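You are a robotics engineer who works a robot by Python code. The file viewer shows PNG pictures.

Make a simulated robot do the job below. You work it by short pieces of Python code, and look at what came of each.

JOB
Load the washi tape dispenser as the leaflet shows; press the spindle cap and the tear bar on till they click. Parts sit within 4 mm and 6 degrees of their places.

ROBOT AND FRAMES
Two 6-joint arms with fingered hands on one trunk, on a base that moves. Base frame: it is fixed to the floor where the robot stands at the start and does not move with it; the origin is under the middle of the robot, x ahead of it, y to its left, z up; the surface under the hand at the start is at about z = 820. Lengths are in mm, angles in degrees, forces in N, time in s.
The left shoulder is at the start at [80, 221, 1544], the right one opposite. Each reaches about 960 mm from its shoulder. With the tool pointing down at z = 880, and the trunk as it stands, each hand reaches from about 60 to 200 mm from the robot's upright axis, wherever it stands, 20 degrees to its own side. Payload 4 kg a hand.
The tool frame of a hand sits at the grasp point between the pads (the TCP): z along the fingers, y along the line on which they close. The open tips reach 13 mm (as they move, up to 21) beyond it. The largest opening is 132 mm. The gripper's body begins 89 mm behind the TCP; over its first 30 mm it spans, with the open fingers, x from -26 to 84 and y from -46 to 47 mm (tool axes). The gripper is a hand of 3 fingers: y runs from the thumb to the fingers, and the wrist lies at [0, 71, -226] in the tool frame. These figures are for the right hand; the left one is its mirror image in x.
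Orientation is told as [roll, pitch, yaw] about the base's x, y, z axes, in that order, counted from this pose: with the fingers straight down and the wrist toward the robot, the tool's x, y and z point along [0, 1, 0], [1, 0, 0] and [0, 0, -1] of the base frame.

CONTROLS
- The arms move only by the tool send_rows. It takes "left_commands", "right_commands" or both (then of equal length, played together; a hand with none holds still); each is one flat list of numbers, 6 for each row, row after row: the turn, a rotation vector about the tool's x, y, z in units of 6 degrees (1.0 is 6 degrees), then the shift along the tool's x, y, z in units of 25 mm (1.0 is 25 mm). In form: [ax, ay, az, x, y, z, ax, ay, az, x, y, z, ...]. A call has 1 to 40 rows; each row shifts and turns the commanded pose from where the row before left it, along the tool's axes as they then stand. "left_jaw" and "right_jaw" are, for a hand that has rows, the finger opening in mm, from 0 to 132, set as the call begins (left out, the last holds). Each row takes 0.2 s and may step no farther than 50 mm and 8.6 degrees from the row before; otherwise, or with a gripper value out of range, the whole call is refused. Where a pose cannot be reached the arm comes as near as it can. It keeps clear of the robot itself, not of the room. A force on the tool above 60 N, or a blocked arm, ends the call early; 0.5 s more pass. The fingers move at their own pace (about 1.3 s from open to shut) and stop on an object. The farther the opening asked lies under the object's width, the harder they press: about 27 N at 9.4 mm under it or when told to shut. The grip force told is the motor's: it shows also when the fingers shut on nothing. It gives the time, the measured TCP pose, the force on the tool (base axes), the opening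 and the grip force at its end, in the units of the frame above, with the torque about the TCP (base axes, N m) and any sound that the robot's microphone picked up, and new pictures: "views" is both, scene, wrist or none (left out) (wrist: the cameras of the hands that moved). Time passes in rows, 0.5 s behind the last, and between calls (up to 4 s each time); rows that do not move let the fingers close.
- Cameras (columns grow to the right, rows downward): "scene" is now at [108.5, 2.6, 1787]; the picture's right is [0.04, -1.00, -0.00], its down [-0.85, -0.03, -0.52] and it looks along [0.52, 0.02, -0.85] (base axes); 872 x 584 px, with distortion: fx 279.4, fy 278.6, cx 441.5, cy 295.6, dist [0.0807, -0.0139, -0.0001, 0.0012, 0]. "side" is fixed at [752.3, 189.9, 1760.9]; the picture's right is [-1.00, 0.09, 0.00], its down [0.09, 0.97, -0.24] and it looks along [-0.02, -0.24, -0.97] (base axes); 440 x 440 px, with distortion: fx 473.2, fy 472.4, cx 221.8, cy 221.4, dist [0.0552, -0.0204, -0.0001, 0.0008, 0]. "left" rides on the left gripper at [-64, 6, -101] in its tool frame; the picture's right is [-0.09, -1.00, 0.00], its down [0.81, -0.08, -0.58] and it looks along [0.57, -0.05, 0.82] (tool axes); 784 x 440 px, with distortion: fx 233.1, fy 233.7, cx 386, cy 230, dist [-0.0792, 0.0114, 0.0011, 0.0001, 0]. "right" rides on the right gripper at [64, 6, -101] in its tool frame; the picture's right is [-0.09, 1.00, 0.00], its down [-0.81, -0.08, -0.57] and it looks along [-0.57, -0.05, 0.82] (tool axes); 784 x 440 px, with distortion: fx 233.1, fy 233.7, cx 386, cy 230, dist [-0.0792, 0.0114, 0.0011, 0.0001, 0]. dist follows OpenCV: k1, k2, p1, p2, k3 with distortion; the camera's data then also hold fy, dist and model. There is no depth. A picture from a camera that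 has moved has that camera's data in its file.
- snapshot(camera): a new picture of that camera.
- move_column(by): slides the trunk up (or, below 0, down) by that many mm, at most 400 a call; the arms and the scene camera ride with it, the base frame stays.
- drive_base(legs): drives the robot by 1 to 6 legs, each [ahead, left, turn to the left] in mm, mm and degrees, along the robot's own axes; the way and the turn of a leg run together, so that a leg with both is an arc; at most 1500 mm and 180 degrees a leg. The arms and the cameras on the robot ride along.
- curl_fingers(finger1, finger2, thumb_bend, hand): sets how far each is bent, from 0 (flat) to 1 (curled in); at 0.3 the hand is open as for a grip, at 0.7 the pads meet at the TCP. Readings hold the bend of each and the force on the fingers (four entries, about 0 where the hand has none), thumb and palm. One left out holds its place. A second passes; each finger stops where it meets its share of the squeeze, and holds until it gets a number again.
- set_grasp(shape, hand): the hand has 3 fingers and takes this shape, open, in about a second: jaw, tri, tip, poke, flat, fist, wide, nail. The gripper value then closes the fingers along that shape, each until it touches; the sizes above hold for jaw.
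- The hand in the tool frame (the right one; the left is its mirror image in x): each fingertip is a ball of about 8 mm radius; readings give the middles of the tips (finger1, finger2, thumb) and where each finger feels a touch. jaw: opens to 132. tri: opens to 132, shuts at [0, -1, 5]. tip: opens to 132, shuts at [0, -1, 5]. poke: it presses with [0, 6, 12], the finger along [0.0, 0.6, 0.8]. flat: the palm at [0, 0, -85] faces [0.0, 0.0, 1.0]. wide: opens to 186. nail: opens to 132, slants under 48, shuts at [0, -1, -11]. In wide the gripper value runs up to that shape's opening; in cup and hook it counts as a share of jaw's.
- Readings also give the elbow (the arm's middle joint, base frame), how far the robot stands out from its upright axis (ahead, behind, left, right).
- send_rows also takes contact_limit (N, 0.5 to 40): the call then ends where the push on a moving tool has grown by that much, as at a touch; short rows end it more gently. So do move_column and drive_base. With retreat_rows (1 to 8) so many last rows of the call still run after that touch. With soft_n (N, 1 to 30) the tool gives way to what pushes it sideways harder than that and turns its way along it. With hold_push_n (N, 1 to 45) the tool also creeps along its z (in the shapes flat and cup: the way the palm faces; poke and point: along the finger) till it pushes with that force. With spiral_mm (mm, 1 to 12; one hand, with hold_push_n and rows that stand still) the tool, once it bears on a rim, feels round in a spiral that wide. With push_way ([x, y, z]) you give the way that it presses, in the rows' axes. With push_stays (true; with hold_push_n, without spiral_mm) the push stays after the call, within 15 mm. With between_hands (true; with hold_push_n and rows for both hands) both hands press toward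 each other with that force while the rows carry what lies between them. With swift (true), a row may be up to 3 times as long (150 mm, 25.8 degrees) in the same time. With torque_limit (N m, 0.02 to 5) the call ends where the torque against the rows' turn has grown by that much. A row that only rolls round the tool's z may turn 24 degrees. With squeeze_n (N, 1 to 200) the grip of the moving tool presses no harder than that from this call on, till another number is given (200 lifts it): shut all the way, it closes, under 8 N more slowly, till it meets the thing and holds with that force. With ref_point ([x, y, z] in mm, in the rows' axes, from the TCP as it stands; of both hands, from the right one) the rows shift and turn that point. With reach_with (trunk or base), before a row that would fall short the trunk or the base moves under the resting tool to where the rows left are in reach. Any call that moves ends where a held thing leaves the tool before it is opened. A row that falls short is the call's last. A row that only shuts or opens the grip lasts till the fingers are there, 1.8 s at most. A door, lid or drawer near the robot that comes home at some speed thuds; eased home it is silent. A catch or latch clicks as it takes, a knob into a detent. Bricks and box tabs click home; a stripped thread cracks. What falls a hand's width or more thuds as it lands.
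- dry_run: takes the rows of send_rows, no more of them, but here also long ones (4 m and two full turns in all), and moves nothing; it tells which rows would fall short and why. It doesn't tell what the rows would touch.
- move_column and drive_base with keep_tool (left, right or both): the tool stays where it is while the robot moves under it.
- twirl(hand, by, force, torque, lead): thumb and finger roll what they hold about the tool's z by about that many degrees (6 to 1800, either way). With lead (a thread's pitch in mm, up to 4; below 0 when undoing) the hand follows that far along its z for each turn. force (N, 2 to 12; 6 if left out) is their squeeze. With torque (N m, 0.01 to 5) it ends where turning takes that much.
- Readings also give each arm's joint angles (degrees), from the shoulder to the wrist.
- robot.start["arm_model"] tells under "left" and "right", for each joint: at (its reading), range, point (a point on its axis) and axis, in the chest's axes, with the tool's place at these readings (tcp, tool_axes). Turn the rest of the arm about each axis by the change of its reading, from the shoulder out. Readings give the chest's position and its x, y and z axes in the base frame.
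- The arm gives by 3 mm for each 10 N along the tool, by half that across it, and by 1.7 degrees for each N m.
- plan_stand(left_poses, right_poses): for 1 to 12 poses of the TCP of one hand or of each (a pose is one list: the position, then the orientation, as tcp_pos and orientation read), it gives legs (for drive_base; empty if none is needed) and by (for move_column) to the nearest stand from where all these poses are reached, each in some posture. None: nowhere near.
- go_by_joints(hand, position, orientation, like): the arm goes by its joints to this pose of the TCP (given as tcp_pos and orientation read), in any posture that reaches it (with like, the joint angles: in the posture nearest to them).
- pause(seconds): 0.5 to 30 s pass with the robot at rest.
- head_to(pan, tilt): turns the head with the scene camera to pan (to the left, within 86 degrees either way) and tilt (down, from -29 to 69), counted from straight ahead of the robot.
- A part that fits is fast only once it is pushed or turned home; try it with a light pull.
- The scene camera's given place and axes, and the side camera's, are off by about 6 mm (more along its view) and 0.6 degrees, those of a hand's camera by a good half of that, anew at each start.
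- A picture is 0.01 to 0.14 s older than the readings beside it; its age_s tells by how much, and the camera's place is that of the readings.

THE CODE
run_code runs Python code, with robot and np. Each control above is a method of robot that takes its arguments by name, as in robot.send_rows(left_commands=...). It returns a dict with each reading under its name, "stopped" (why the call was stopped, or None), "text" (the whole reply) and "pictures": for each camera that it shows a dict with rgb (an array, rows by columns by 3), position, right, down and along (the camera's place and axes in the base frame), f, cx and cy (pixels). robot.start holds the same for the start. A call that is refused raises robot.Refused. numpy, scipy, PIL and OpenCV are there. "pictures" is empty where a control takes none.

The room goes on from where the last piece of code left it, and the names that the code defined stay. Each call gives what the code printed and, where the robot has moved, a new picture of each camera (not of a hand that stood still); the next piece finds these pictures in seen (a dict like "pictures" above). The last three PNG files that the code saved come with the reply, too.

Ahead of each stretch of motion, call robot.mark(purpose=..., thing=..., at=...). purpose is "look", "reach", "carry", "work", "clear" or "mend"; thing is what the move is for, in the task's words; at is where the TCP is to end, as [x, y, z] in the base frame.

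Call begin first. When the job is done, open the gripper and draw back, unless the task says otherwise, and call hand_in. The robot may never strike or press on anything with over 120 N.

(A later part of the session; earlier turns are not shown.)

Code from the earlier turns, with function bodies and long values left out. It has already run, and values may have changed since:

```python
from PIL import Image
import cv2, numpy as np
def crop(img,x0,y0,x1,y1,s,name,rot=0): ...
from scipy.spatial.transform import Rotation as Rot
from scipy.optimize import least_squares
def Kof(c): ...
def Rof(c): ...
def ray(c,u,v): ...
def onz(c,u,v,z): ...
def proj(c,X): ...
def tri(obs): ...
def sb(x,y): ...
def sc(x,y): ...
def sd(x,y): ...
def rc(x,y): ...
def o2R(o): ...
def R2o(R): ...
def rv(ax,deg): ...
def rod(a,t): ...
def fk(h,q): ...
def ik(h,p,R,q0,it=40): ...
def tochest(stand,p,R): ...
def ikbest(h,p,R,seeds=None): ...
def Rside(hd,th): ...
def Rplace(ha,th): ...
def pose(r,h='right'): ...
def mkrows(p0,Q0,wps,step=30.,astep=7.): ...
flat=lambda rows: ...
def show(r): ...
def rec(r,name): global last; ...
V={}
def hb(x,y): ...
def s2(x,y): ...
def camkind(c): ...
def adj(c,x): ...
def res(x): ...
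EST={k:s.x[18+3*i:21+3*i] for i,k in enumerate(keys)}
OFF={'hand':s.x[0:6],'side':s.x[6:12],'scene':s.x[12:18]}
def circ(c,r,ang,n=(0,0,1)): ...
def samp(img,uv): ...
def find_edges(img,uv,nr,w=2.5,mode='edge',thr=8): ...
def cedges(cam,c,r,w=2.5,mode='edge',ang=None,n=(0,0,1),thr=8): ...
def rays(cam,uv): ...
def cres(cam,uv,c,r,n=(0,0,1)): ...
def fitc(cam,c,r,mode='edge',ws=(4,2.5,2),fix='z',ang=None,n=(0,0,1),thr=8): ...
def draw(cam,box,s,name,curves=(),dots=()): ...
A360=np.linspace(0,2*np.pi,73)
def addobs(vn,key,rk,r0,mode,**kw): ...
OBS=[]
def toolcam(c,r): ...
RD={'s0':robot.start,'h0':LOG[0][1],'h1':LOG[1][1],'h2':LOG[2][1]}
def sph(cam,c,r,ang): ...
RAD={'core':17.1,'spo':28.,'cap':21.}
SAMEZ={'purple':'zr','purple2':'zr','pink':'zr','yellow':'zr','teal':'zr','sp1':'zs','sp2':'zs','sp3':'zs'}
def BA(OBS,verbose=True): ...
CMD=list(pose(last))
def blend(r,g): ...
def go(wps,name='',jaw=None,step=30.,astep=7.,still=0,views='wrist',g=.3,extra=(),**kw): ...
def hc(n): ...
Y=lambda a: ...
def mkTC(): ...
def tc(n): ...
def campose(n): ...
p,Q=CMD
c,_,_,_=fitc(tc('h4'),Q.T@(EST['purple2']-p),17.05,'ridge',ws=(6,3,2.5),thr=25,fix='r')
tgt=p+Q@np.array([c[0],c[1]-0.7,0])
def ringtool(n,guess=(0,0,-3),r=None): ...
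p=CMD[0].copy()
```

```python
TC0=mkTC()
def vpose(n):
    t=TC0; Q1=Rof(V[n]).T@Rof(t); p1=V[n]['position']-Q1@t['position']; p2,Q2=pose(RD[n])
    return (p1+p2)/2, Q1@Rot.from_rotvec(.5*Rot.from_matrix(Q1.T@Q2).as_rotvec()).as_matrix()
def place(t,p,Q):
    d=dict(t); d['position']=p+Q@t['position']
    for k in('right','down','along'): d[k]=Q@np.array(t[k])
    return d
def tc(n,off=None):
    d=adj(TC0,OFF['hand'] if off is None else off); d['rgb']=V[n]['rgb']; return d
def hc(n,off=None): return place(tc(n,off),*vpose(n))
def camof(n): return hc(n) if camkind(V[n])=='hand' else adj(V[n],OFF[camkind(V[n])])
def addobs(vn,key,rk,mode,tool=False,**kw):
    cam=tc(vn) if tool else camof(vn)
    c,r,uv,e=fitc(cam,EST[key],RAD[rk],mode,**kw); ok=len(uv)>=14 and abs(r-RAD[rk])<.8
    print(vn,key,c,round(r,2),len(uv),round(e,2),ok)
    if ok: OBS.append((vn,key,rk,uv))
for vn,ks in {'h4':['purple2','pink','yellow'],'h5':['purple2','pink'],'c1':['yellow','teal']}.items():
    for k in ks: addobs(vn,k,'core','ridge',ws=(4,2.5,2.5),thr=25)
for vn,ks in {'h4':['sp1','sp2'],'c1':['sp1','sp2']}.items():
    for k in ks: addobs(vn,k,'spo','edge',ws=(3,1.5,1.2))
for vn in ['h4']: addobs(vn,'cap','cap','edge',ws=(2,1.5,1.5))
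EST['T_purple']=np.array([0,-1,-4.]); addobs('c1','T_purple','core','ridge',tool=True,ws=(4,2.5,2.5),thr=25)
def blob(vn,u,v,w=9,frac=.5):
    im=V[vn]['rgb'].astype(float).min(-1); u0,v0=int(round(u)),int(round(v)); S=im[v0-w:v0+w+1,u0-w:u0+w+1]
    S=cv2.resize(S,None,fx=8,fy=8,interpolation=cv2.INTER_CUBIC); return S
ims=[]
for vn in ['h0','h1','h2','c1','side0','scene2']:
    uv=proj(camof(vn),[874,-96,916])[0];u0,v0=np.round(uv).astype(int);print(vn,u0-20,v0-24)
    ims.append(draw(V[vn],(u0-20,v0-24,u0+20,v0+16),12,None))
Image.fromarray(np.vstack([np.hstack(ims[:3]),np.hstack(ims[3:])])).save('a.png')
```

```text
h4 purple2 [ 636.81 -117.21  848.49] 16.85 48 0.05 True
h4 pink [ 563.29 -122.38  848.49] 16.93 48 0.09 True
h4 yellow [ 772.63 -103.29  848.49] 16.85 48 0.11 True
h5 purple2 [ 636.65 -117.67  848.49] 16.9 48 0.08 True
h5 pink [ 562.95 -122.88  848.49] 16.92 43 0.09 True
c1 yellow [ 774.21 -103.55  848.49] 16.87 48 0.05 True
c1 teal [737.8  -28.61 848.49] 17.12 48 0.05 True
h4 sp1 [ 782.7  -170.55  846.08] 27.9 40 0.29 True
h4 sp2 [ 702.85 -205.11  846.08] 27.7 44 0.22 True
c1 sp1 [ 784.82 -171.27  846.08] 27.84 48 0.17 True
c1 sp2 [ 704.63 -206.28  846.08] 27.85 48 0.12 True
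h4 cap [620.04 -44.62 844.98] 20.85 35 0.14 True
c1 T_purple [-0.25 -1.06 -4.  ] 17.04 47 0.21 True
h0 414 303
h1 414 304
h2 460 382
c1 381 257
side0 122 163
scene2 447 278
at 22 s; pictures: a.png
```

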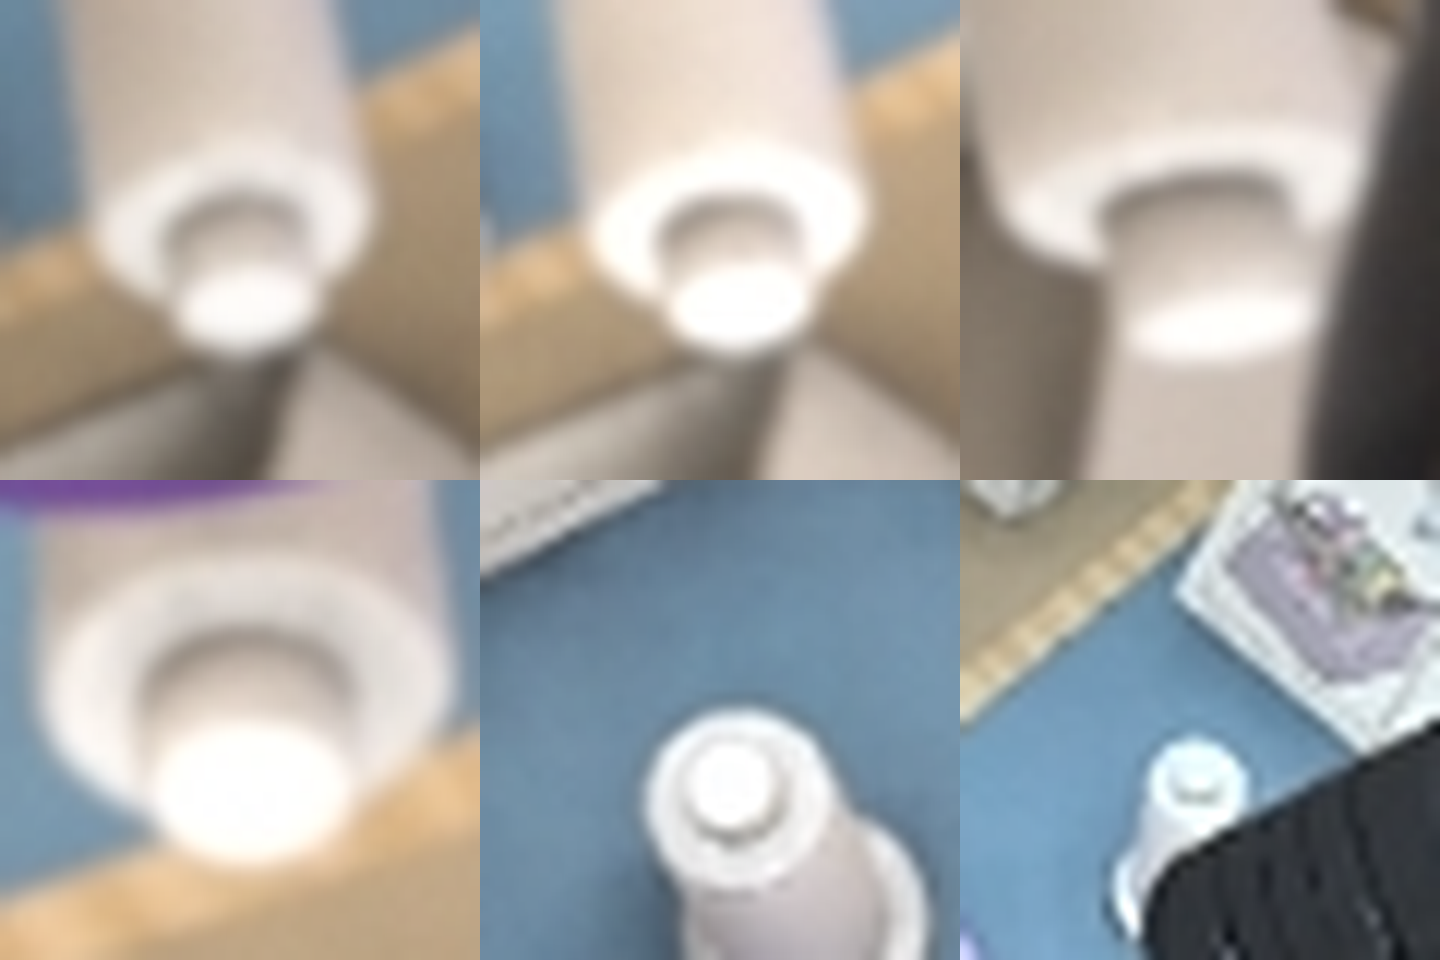

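```python
PTS=[('h0','pin',433.75,328.0),('h1','pin',435.0,329.0),('h2','pin',481.2,408.75),('c1','pin',401.3,282.5),('side0','pin',142.4,187.75)]
EST['pin']=np.array([874,-96,916.])
PRI=[('pink',[0,0,845.2],[1e9,1e9,1.]),('T_purple',[0,.85,-2],[.6,.6,1.5])]
def BA(verbose=True):
    ks=sorted({o[1] for o in OBS+PTS}); vs=sorted({o[0] for o in OBS+PTS if camkind(V[o[0]])=='hand'}); rk=sorted({o[2] for o in OBS})
    zk=sorted({SAMEZ.get(k,k) for k in ks}); VP={n:vpose(n) for n in vs}
    z0=[np.mean([EST[k][2] for k in ks if SAMEZ.get(k,k)==z]) for z in zk]
    x0=np.r_[OFF['hand'],OFF['side'],np.array([EST[k][:2] for k in ks]).ravel(),z0,[RAD[k] for k in rk],np.zeros(6*len(vs))]
    def un(x):
        i=12;xy=x[i:i+2*len(ks)].reshape(-1,2);i+=2*len(ks);z=dict(zip(zk,x[i:i+len(zk)]));i+=len(zk);R=dict(zip(rk,x[i:i+len(rk)]));i+=len(rk)
        return x[:6],x[6:12],{k:np.r_[xy[j],z[SAMEZ.get(k,k)]] for j,k in enumerate(ks)},R,dict(zip(vs,x[i:].reshape(-1,6)))
    def res(x):
        oh,os_,X,R,dv=un(x);o=[];t=adj(TC0,oh)
        cams={n:place(t,VP[n][0]+dv[n][:3],Rot.from_rotvec(np.radians(dv[n][3:])).as_matrix()@VP[n][1]) for n in vs}; cs=adj(V['side0'],os_)
        for vn,k,r,uv in OBS: o.append(cres(t if k[:2]=='T_' else cams.get(vn,cs),uv[::3],X[k],R[r])/.4)
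        for vn,k,u,v in PTS: o.append((proj(cams.get(vn,cs),X[k])[0]-[u,v])/.25)
        for k,m,sg in PRI: o.append((X[k]-m)/sg)
        o+=[oh/[2,2,3,.3,.3,.3],os_/[4,4,6,.5,.5,.5]]+[d/[.5,.5,.5,.07,.07,.07] for d in dv.values()]
        return np.concatenate(o)
    s=least_squares(res,x0,loss='soft_l1',f_scale=2,x_scale='jac',max_nfev=30)
    sg=np.sqrt(np.diag(np.linalg.inv(s.jac.T@s.jac)))
    oh,os_,X,R,dv=un(s.x);S=un(sg)
    if verbose:
        print('hand',oh,S[0]);print('side',os_);print({k:round(float(v),2) for k,v in R.items()},'rms',np.sqrt(np.mean(s.fun**2)))
        for k in ks: print(k,X[k],S[2][k])
        for k in dv: print(k,dv[k])
    OFF['hand']=oh;OFF['side']=os_;EST.update(X);RAD.update(R);return dv
DV=BA()
def hcb(n):
    p,Q=vpose(n);d=DV.get(n,np.zeros(6)); return place(tc(n),p+d[:3],Rot.from_rotvec(np.radians(d[3:])).as_matrix()@Q)
def spcurves(c,zb=824.5):
    z=c[2];a=np.r_[c[:2],0]
    return [circ(a+[0,0,z],7.5,A360),circ(a+[0,0,z-10],7.5,A360),circ(a+[0,0,z-10],15,A360),circ(a+[0,0,zb+12],21,A360),circ(a+[0,0,zb],21,A360),circ(a+[0,0,zb+12],15,A360)]
ims=[draw(hcb('c1'),(365,190,435,300),10,None,spcurves(EST['pin'])),draw(hcb('h2'),(435,305,505,415),10,None,spcurves(EST['pin']))]
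Image.fromarray(np.hstack(ims)).save('a.png')
```

```text
hand [-0.25 -1.12  2.96  0.13 -0.12  0.04] [0.48 0.63 0.77 0.08 0.13 0.12]
side [ 2.52  0.5  -6.82  0.13  0.03 -0.28]
{'cap': 20.97, 'core': 17.07, 'spo': 28.0} rms 0.5552589483470795
T_purple [-0.46  0.43 -1.6 ] [0.46 0.44 0.86]
cap [620.32 -43.75 843.26] [0.49 0.48 1.03]
pin [873.92 -94.59 915.89] [0.9  0.84 0.9 ]
pink [ 563.56 -121.58  845.63] [0.42 0.42 0.83]
purple [662.44 -98.98 845.63] [0.46 0.46 0.83]
purple2 [ 637.87 -116.3   845.63] [0.43 0.43 0.83]
sp1 [ 785.46 -170.13  843.09] [0.64 0.66 0.87]
sp2 [ 704.94 -205.34  843.09] [0.53 0.54 0.87]
sp3 [ 624.42 -240.74  843.09] [0.51 0.49 0.87]
teal [738.21 -27.28 845.63] [0.61 0.63 0.83]
yellow [ 774.85 -102.14  845.63] [0.6  0.63 0.83]
c1 [ 0.24  0.24 -0.23 -0.02 -0.02  0.01]
h0 [-0.49  0.25  0.24  0.02 -0.02 -0.02]
h1 [ 0.29 -0.44 -0.11 -0.04 -0.05 -0.03]
h2 [ 0.18 -0.19 -0.36  0.06  0.05 -0.03]
h4 [-0.1  -0.17  0.48  0.    0.03  0.04]
h5 [ 0.15  0.18  0.1  -0.   -0.01  0.01]
s0 [-0.26  0.07 -0.24 -0.    0.01  0.02]
at 22 s; pictures: a.png
```

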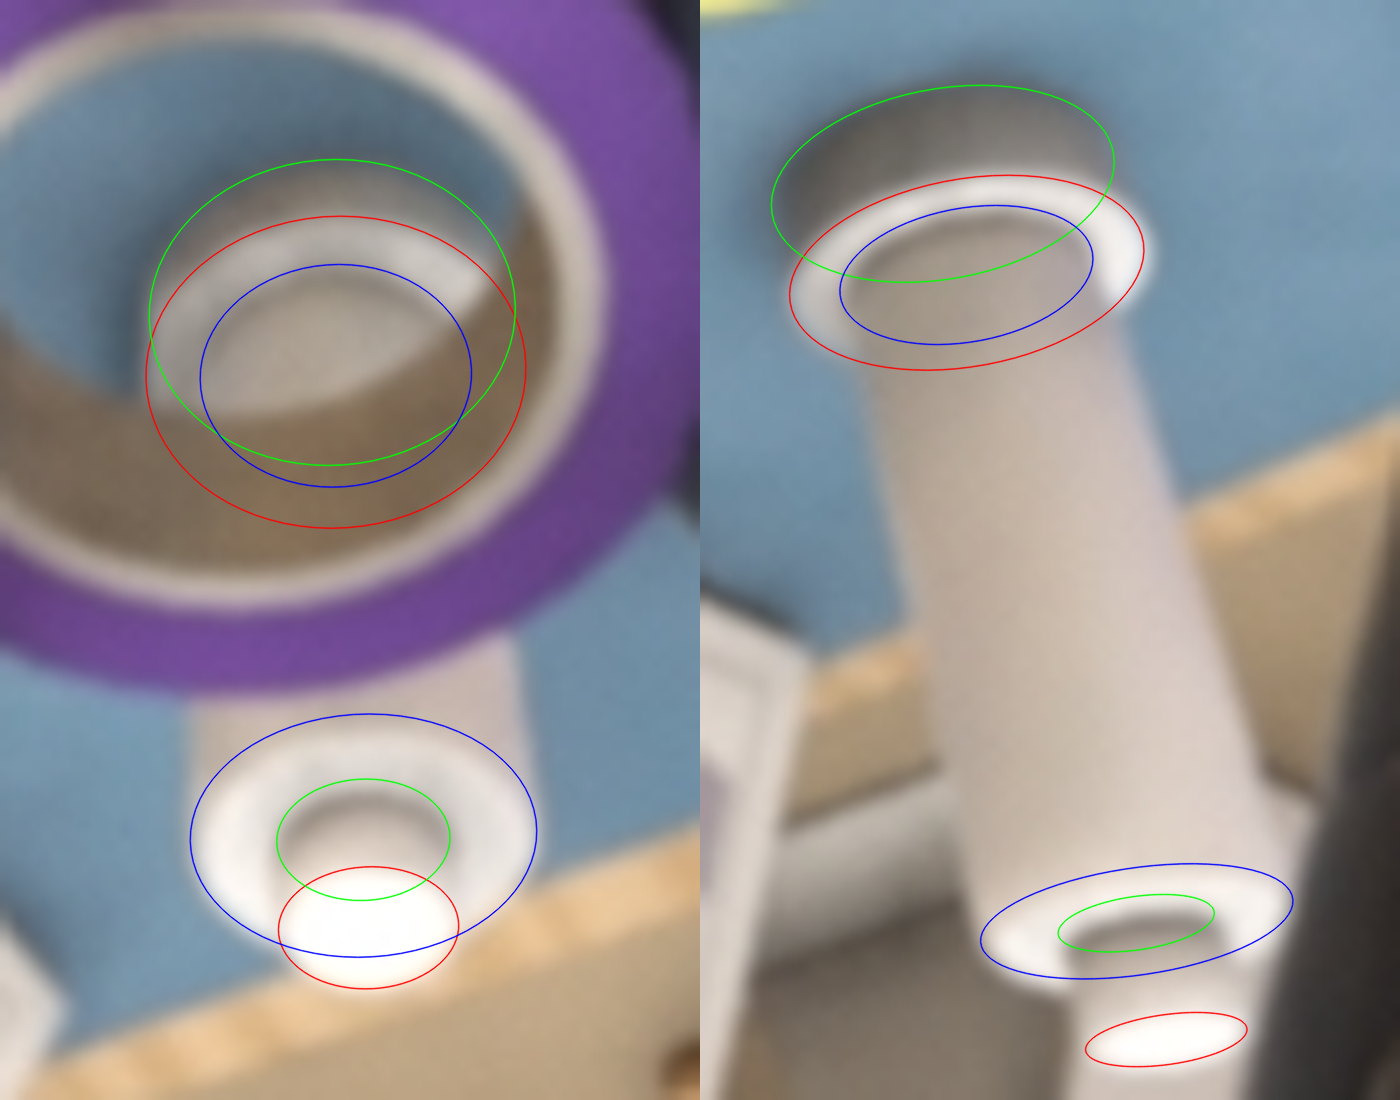

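```python
def ringtool(n,guess=(0,0,-2),r=None):
    return fitc(tc(n),np.array(guess,float),r or RAD['core'],'ridge',ws=(8,4,2.5,2.5),thr=25,fix='r')
CMD[0],CMD[1]=vpose('c1'); CMD[0]=CMD[0]+DV['c1'][:3]
held=EST['T_purple']; SP=EST['pin'].copy()
t=SP-Y(90)@np.r_[held[:2],0]
r=go([((850,t[1],942),Y(90),30),((t[0],t[1],938),None,14),((t[0],t[1],933),None,6)],'a1')
def viewpin(n,name='a.png',extra=()):
    draw(hc(n),(335,160,450,275),10,name,spcurves(SP)[:3]+list(extra))
viewpin('a1');print(vpose('a1')[0],R2o(vpose('a1')[1]),ringtool('a1')[0])
```

```text
t 23.2 stop None | pos [873.6, -93.9, 932.8] ori [0.2, -0.2, 90.4] F [-0.1, 0.0, 0.3] T [0.01, 0.02, -0.03] w 42.7 gf 10.2
  tips [[12.2, 30.2, 4.8], [-11.4, 29.7, 6.0], [-0.3, -30.6, 4.4]] ff [4.4, 5.0, 0.0, 0.1, 9.3, 0.0] q [-22.8, 28.1, 0.0, 56.3, -40.0, -86.1, -86.2] chest [336.5, 203.0, 1543.9]
  + right_touch : [[8.8, 23.1, 5.4], [-9.8, 24.5, 6.2], [1.3, -22.7, 4.5]]
  + right joints allow a turn about the tool's z of : [50.0, -70.0]
  err [ 0.14  1.13 -0.2 ] [0.2 0.2 0.4]
[873.3  -93.3  932.84] [ 0.25 -0.21 90.38] [-0.34  0.4  -1.58]
at 23 s; pictures: scene, right, side, a.png
```

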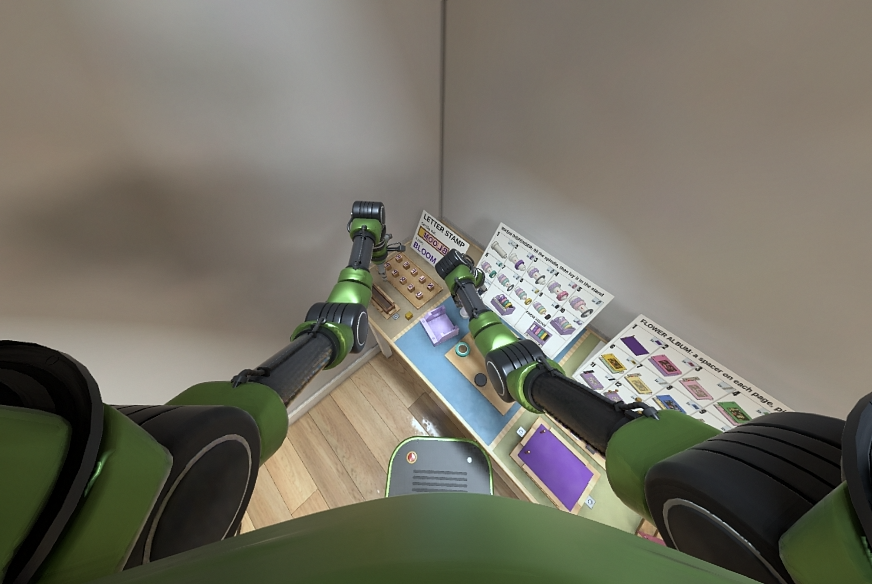

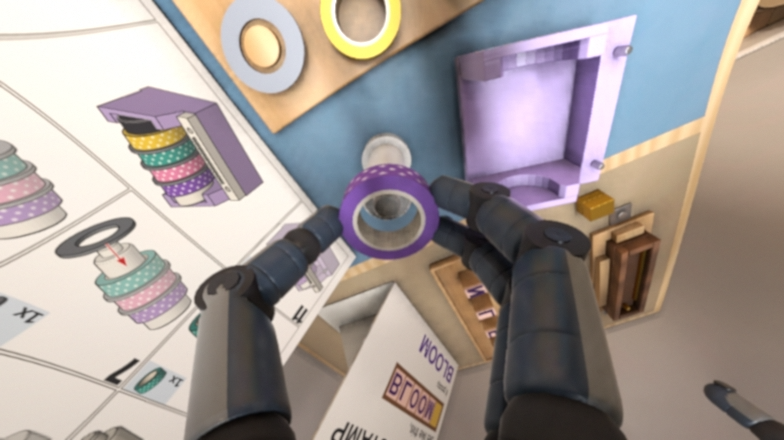

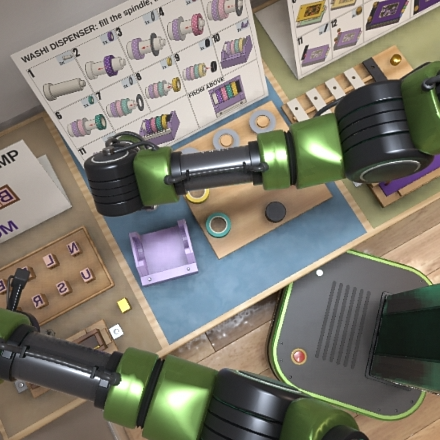

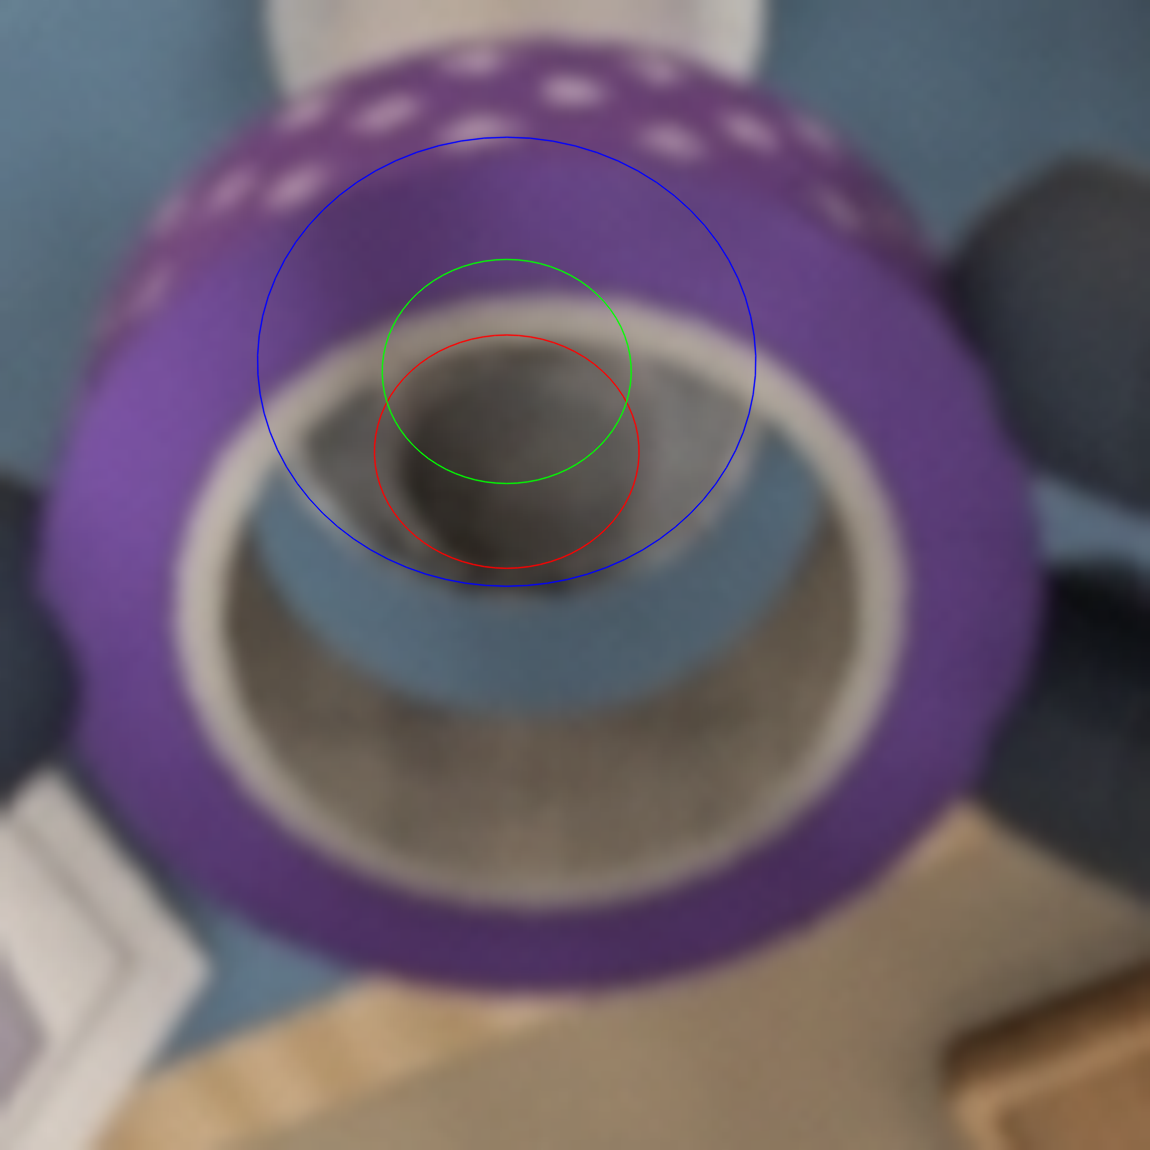

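```python
cam=hc('a1');p,Q=vpose('a1')
rc_=p+Q@ringtool('a1')[0];print('ring centre',rc_)
c1_,_,uv1,e1=fitc(cam,np.r_[SP[:2]+[1,1],837],21,'down',ws=(3,2,1.5),fix='z',ang=np.linspace(95,265,40));print('flange',c1_,_,len(uv1),e1)
class C2(dict): pass
cb=dict(cam); im=cam['rgb'].astype(float); cb['rgb']=np.repeat(np.clip(128+3*(im[...,0]-im[...,2]),0,255)[...,None],3,-1)
for z,rr in [(906,15),(905,15),(907,14)]:
    c2_,_,uv2,e2=fitc(cb,np.r_[SP[:2]+[1,1],z],rr,'down',ws=(3,2,1.5),fix='zr',ang=np.linspace(-65,65,40),thr=3);print('shaft',z,c2_,len(uv2),e2)
c3_,r3,uv3,e3=fitc(cb,np.r_[SP[:2]+[1,1],906],15,'down',ws=(3,2,1.5),fix='z',ang=np.linspace(-65,65,40),thr=3);print(c3_,r3)
draw(cam,(345,120,440,240),10,'a.png',[circ(c1_,21,A360),circ(np.r_[c1_[:2],825],21,A360),circ(np.r_[c1_[:2],837],15,A360),circ(c3_,r3,A360)],[uv1,uv2]);
```

```text
ring centre [873.64 -92.91 934.42]
flange [874.94 -93.93 837.  ] 21.15438281289339 39 0.17964780281931864
shaft 906 [874.93 -93.76 906.  ] 38 0.2665898162597195
shaft 905 [875.58 -93.77 905.  ] 37 0.26413698879407405
shaft 907 [875.31 -93.38 907.  ] 31 0.2829273527127389
[874.17 -93.83 906.  ] 15.632432550950485
at 23 s; pictures: a.png
```

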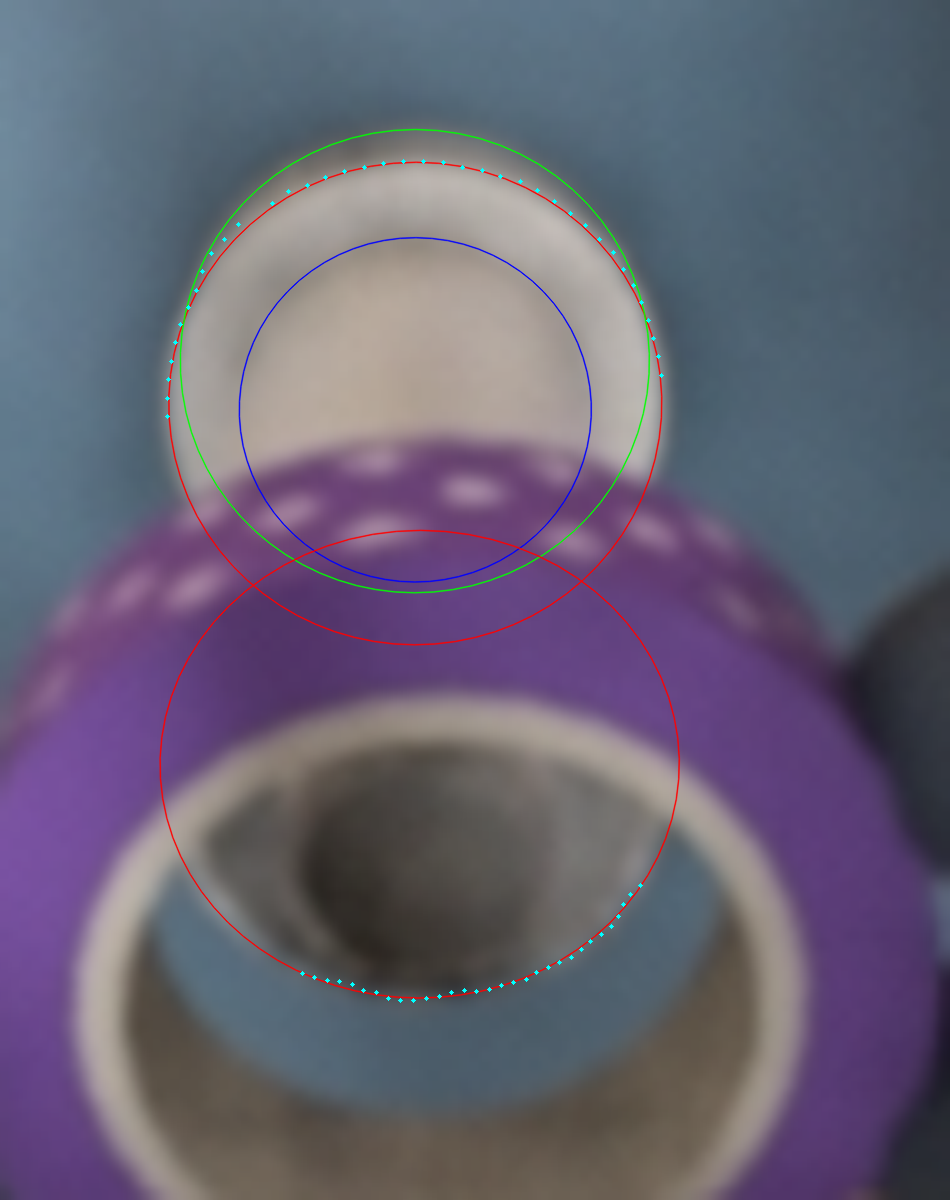

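```python
CMD[0],CMD[1]=vpose('a1')
t=CMD[0][:2]+[1.25,-.9]
r=go([((t[0],t[1],925),Y(90.4),4),((t[0],t[1],913),None,3),((t[0],t[1],858),None,5),((t[0],t[1],850.5),None,2.5)],'d1',contact_limit=3)
print(vpose('d1')[0],ringtool('d1')[0])
```

```text
t 27.8 stop None | pos [876.6, -94.8, 849.0] ori [-0.2, 0.0, 90.4] F [0.3, -1.0, 3.0] T [0.04, 0.06, 0.03] w 42.8 gf 10.3
  tips [[12.1, 28.6, 4.4], [-12.4, 28.6, 4.1], [-0.3, -30.6, 4.4]] ff [4.6, 5.2, 0.0, 0.0, 10.3, 0.0] q [-22.8, 45.9, 0.0, 7.8, -46.2, -63.0, -64.2] chest [336.9, 203.5, 1543.5]
  + right_touch : [[9.0, 24.4, 5.6], [-9.8, 24.4, 4.9], [1.4, -23.1, 4.0]]
  + right joints allow a turn about the tool's z of : [0.0, 0.0]
  err [ 2.05 -0.6  -1.5 ] [ 0.  -0.2 -0. ]
[876.27 -95.21 848.91] [-0.36  0.23 -2.14]
at 28 s; pictures: scene, right, side
```

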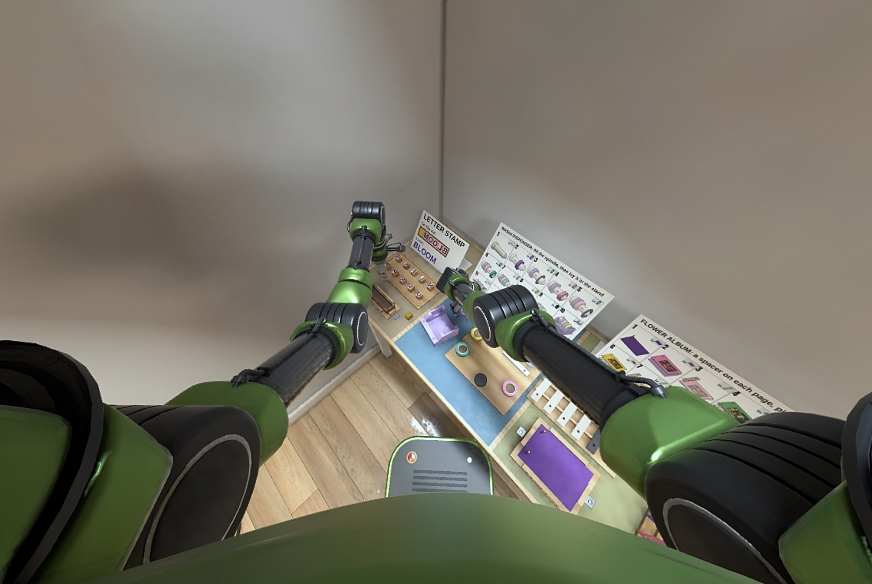

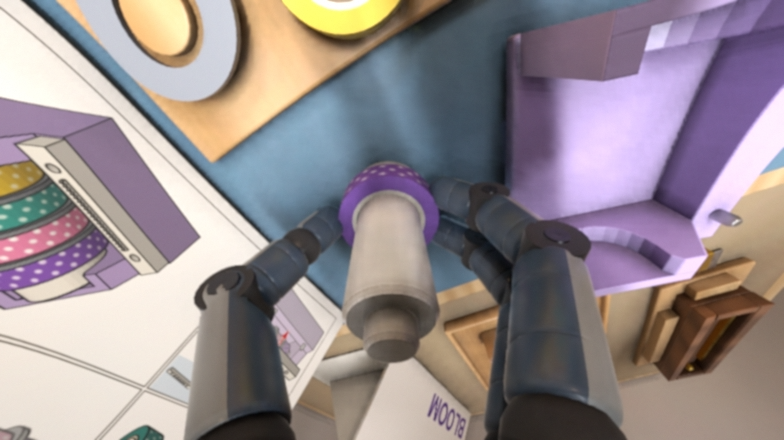

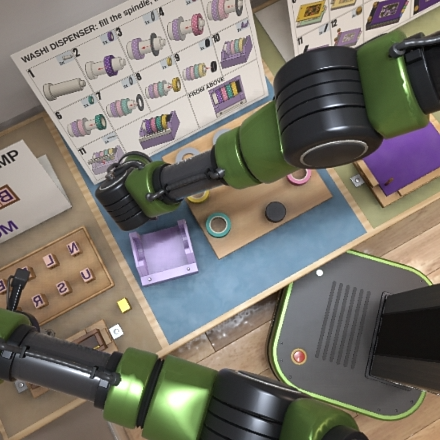

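```python
ims=draw(hcb('h4'),(180,150,460,370),5,'a.png')
for z in [1544,1510]:
  stand=(332,208,-22.1,z)
  for k,yaws in {'sp1':[50,60,140,150],'sp2':[60,70,78],'sp3':[40,50,165,175],'pink':[80,100,120],'teal':[70,90,110],'yellow':[80,90],'cap':[80,90,100]}.items():
    print(z,k,[(y,)+tuple(round(ikbest('right',*tochest(stand,np.r_[EST[k][:2],zz],Y(y)))[0]) for zz in (845,890)) for y in yaws])
  for zz in (862,890,935): print(zz,ikbest('right',*tochest(stand,(875,-94,zz),Y(90))))
```

```text
1544 sp1 [(50, 24, 15), (60, 28, 20), (140, 31, 27), (150, 15, 12)]
1544 sp2 [(60, 26, 19), (70, 31, 25), (78, 36, 30)]
1544 sp3 [(40, 18, 12), (50, 24, 17), (165, 28, 25), (175, 43, 38)]
1544 pink [(80, 31, 25), (100, 45, 39), (120, 42, 38)]
1544 teal [(70, 18, 11), (90, 28, 22), (110, 40, 34)]
1544 yellow [(80, 31, 24), (90, 36, 30)]
1544 cap [(80, 20, 14), (90, 26, 20), (100, 33, 27)]
862 (np.float64(22.597006346682605), array([-22.47,  38.48,  24.6 , -43.03, -70.03, -71.85]))
890 (np.float64(37.583178928833604), array([-22.46,  32.84,  40.16, -41.1 , -77.42, -78.77]))
935 (np.float64(29.663198046433763), array([-22.46,  29.18,  54.24, -40.07, -85.34, -85.62]))
1510 sp1 [(50, 17, 10), (60, 21, 14), (140, 28, 24), (150, 13, 11)]
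1510 sp2 [(60, 21, 15), (70, 27, 21), (78, 31, 25)]
1510 sp3 [(40, 13, 7), (50, 19, 13), (165, 25, 22), (175, 39, 35)]
1510 pink [(80, 27, 21), (100, 41, 33), (120, 40, 31)]
1510 teal [(70, 13, 6), (90, 23, 17), (110, 36, 30)]
1510 yellow [(80, 25, 19), (90, 31, 25)]
1510 cap [(80, 16, 10), (90, 22, 16), (100, 28, 23)]
862 (np.float64(36.3746677991398), array([-22.46,  32.13,  42.47, -40.87, -78.63, -79.84]))
890 (np.float64(31.411437086984847), array([-22.46,  29.79,  51.34, -40.21, -83.59, -84.14]))
935 (np.float64(24.69310448832445), array([-22.45,  28.  ,  61.92, -39.91, -90.31, -89.8 ]))
at 28 s; pictures: a.png
```

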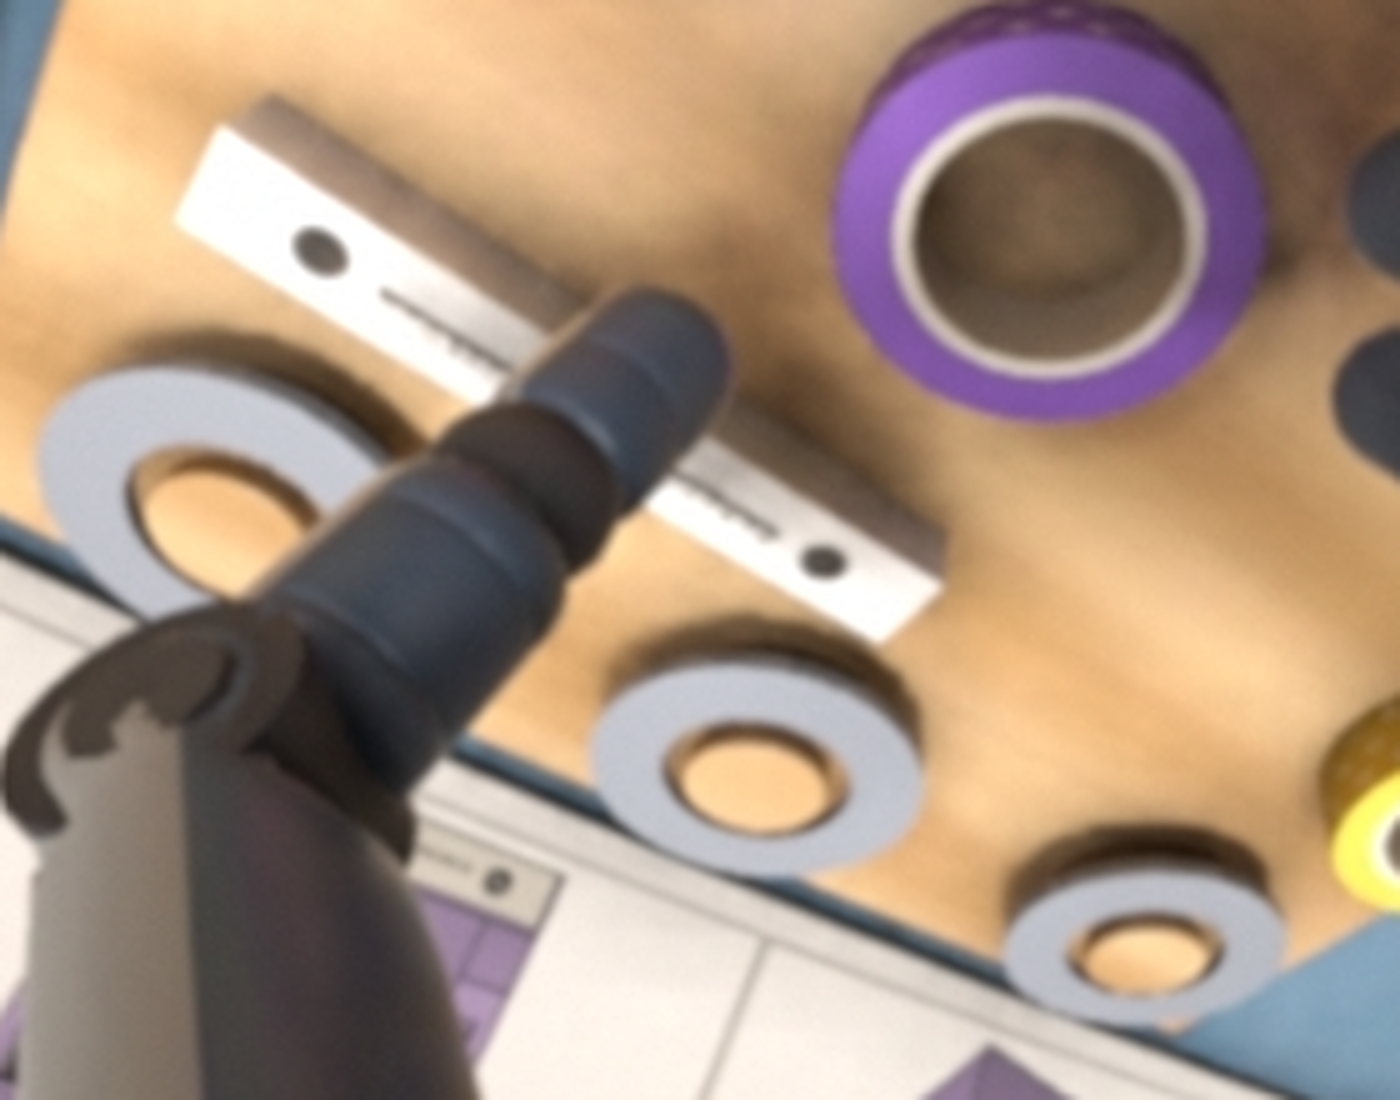

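```python
from scipy.spatial.transform import Slerp
def smooth(wps,vmax=36.,acc=10.,amax=7.,rnd=25.,start=None):
    p0,Q0=start or CMD
    Ps=[p0]+[np.array(w[0],float) for w in wps];Qs=[Q0]
    for w in wps: Qs.append(Qs[-1] if w[1] is None else w[1])
    sl=Slerp(np.arange(len(Ps)),Rot.from_matrix(np.array(Qs)));Ps=np.array(Ps)
    L=np.linalg.norm(np.diff(Ps,axis=0),axis=1)
    A=np.array([np.degrees(np.linalg.norm(Rot.from_matrix(a.T@b).as_rotvec())) for a,b in zip(Qs,Qs[1:])])
    S=np.r_[0,np.cumsum(np.maximum(np.maximum(L,A*vmax/amax),1e-3))]
    T=S[-1];n=1
    while sum(min(vmax,acc*(i+1),acc*(n-i)) for i in range(n))<T: n+=1
    v=np.array([min(vmax,acc*(i+1),acc*(n-i)) for i in range(n)]);ss=np.cumsum(v)*T/v.sum();out=[]
    for s_ in ss:
        w=min(rnd,s_,T-s_);q=np.clip(s_+np.linspace(-w,w,11),0,T);u=np.interp(q,S,np.arange(len(S)))
        out.append((np.array([np.interp(u,np.arange(len(S)),Ps[:,k]).mean() for k in range(3)]),sl(u).mean().as_matrix(),49.))
    return out
def flow(wps,name='',wait=0,vmax=36.,acc=10.,rnd=20.,**kw):
    return go([(CMD[0].copy(),CMD[1].copy())]*wait+smooth(wps,vmax,acc,rnd=rnd),name,astep=8.5,**kw)
def sync(n): CMD[0],CMD[1]=vpose(n)
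def fitsp(n,key):
    cam=hc(n); c,r_,uv,e=fitc(cam,EST[key],28,'edge',ws=(3,1.5,1.2),fix='z'); 
    print(key,c,round(r_,2),len(uv),round(e,2),'was',EST[key]); return c,uv
CMD[0]=np.array([875.6,-94.8,849.]);CMD[1]=Y(90.3)
robot.mark(purpose='clear',thing='purple tape roll',at=[875,-95,935])
r=flow([((875,-94.5,925),None)],'r1',wait=1,jaw=61,views='none',g=0.)
robot.mark(purpose='reach',thing='first spacer',at=[785.5,-170.1,846])
r=flow([((868,-99,942),None),((800,-158,925),Y(60)),((785.5,-170.1,895),Y(57)),((785.5,-170.1,864),None)],'h6')
c,uv=fitsp('h6','sp1');draw(hc('h6'),(290,130,500,280),6,'a.png',[circ(c,28,A360),circ(c-[0,0,3],28,A360),circ(c,16,A360)],[uv]);
```

```text
t 30.4 stop None | pos [873.1, -93.5, 925.2] ori [-0.2, 0.0, 90.4] F [-0.1, 0.1, -0.1] T [-0.01, 0.0, 0.01] w 60.4 gf 0.1
  tips [[12.5, 37.8, 5.0], [-11.5, 37.8, 5.5], [0.3, -38.9, 3.7]] ff [0.0, 0.0, 0.0, 0.0, 0.0, 0.0] q [-22.8, 28.1, 0.0, 55.2, -40.3, -84.8, -85.1] chest [336.3, 201.8, 1545.0]
  + right joints allow a turn about the tool's z of : [50.0, -70.0]
  err [-1.9  1.   0.2] [ 0.  -0.2  0.1]
t 33.0 stop None | pos [784.5, -170.5, 864.7] ori [0.0, 0.1, 57.0] F [0.2, -0.5, -0.5] T [-0.04, -0.01, 0.01] w 60.5 gf 0.0
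  tips [[12.5, 37.8, 5.0], [-11.5, 37.8, 5.5], [0.3, -38.9, 3.7]] ff [0.0, 0.0, 0.0, 0.1, 0.0, 0.1] q [-13.0, 22.8, 0.0, 52.9, -36.2, -93.5, -62.3] chest [336.3, 201.4, 1545.0]
  + right joints allow a turn about the tool's z of : [250.0, -100.0]
  err [-1.  -0.4  0.7] [-0.08  0.05  0.  ]
sp1 [ 785.79 -170.21  843.09] 28.13 48 0.18 was [ 785.46 -170.13  843.09]
at 33 s; pictures: scene, right, side, a.png
```

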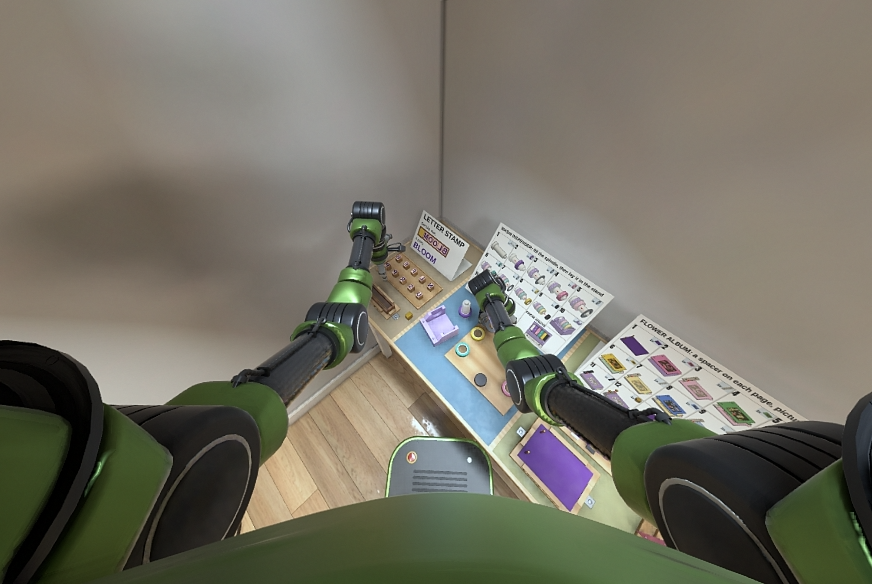

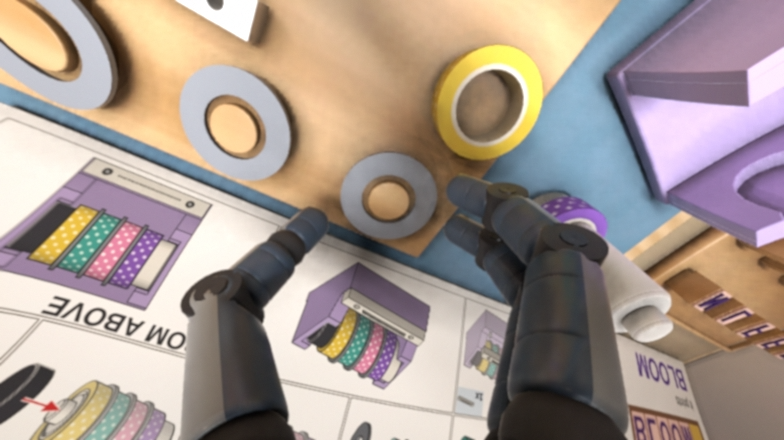

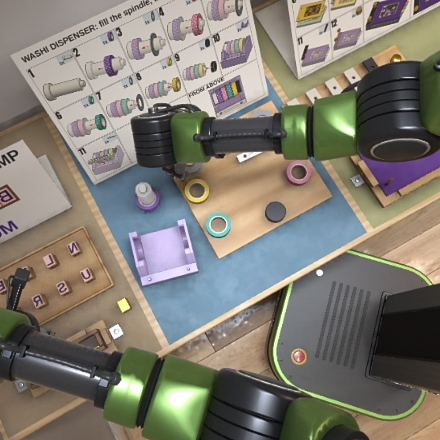

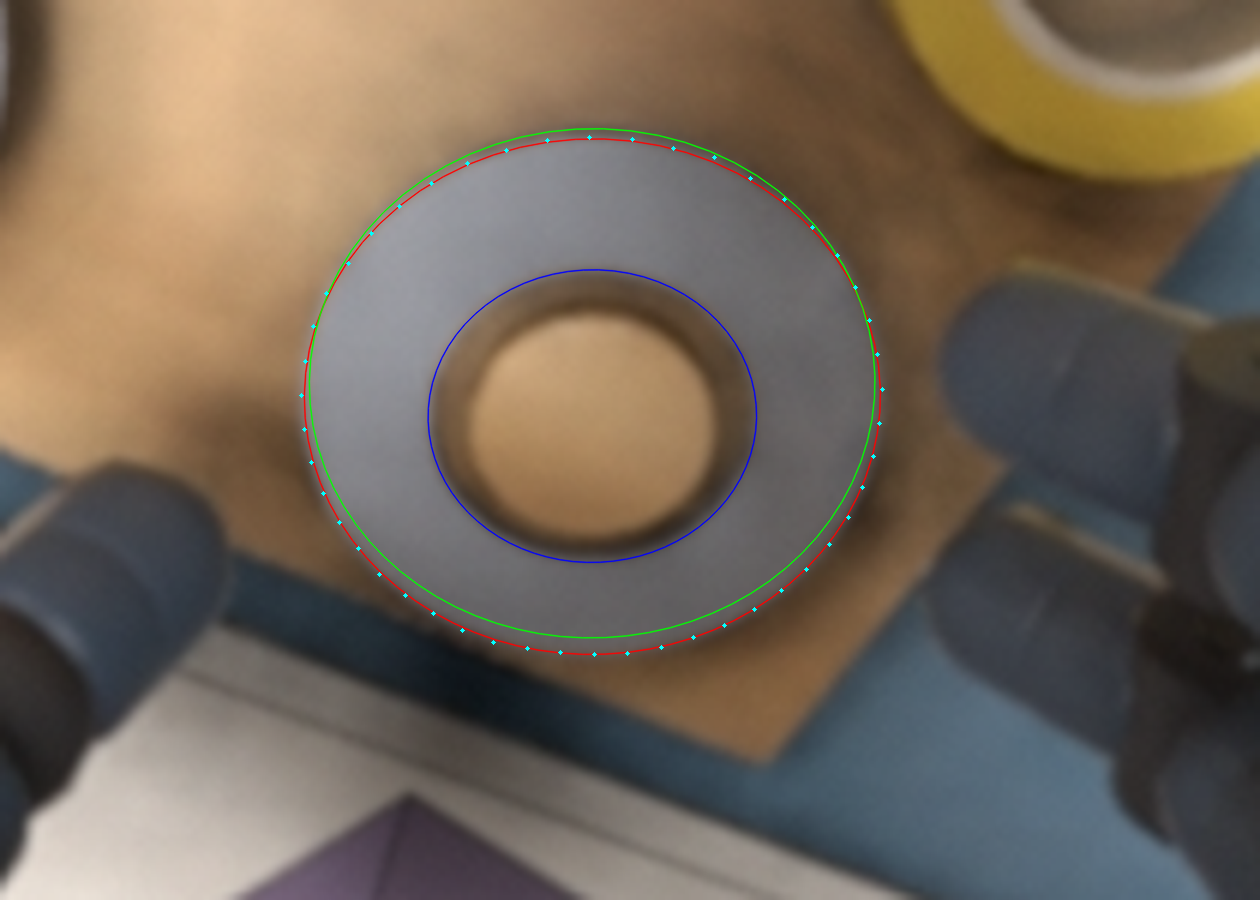

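```python
def sptool(n,guess=(0,.5,3)):
    cam=tc(n); c,r_,uv,e=fitc(cam,np.array(guess,float),28.1,'edge',ws=(5,2.5,1.5),fix='r')
    ci,ri,uvi,ei=fitc(cam,c,16,'edge',ws=(2,1.5),fix='z')
    print('spacer in tool',c,len(uv),round(e,2),'hole',ci,round(ri,2),len(uvi),round(ei,2)); return c,ci,uv,uvi
sync('h6');print(CMD[0])
t=c-Y(57)@[0,.6,0]
r=flow([((t[0],t[1],852),Y(57)),((t[0],t[1],846.2),None)],'h7',acc=5,rnd=2)
c,ci,uv,uvi=sptool('h7');print(vpose('h7')[0])
```

```text
[ 784.97 -170.15  865.26]
t 34.0 stop None | pos [785.8, -171.1, 845.8] ori [0.0, 0.1, 57.0] F [-0.4, 0.5, 0.0] T [0.01, 0.02, 0.0] w 60.5 gf 0.0
  tips [[12.5, 37.8, 5.0], [-11.5, 37.8, 5.5], [0.3, -38.9, 3.7]] ff [0.1, 0.0, 0.1, 0.1, 0.0, 0.1] q [-13.0, 25.0, 0.0, 46.0, -36.1, -89.7, -59.6] chest [336.3, 201.5, 1545.0]
  + right joints allow a turn about the tool's z of : [50.0, -100.0]
  err [ 0.34 -0.39 -0.4 ] [-0.08  0.05  0.  ]
spacer in tool [0.39 0.62 2.61] 46 0.18 hole [0.52 0.56 2.61] 15.73 48 0.11
[ 785.81 -170.5   845.43]
at 34 s; pictures: scene, right, side
```

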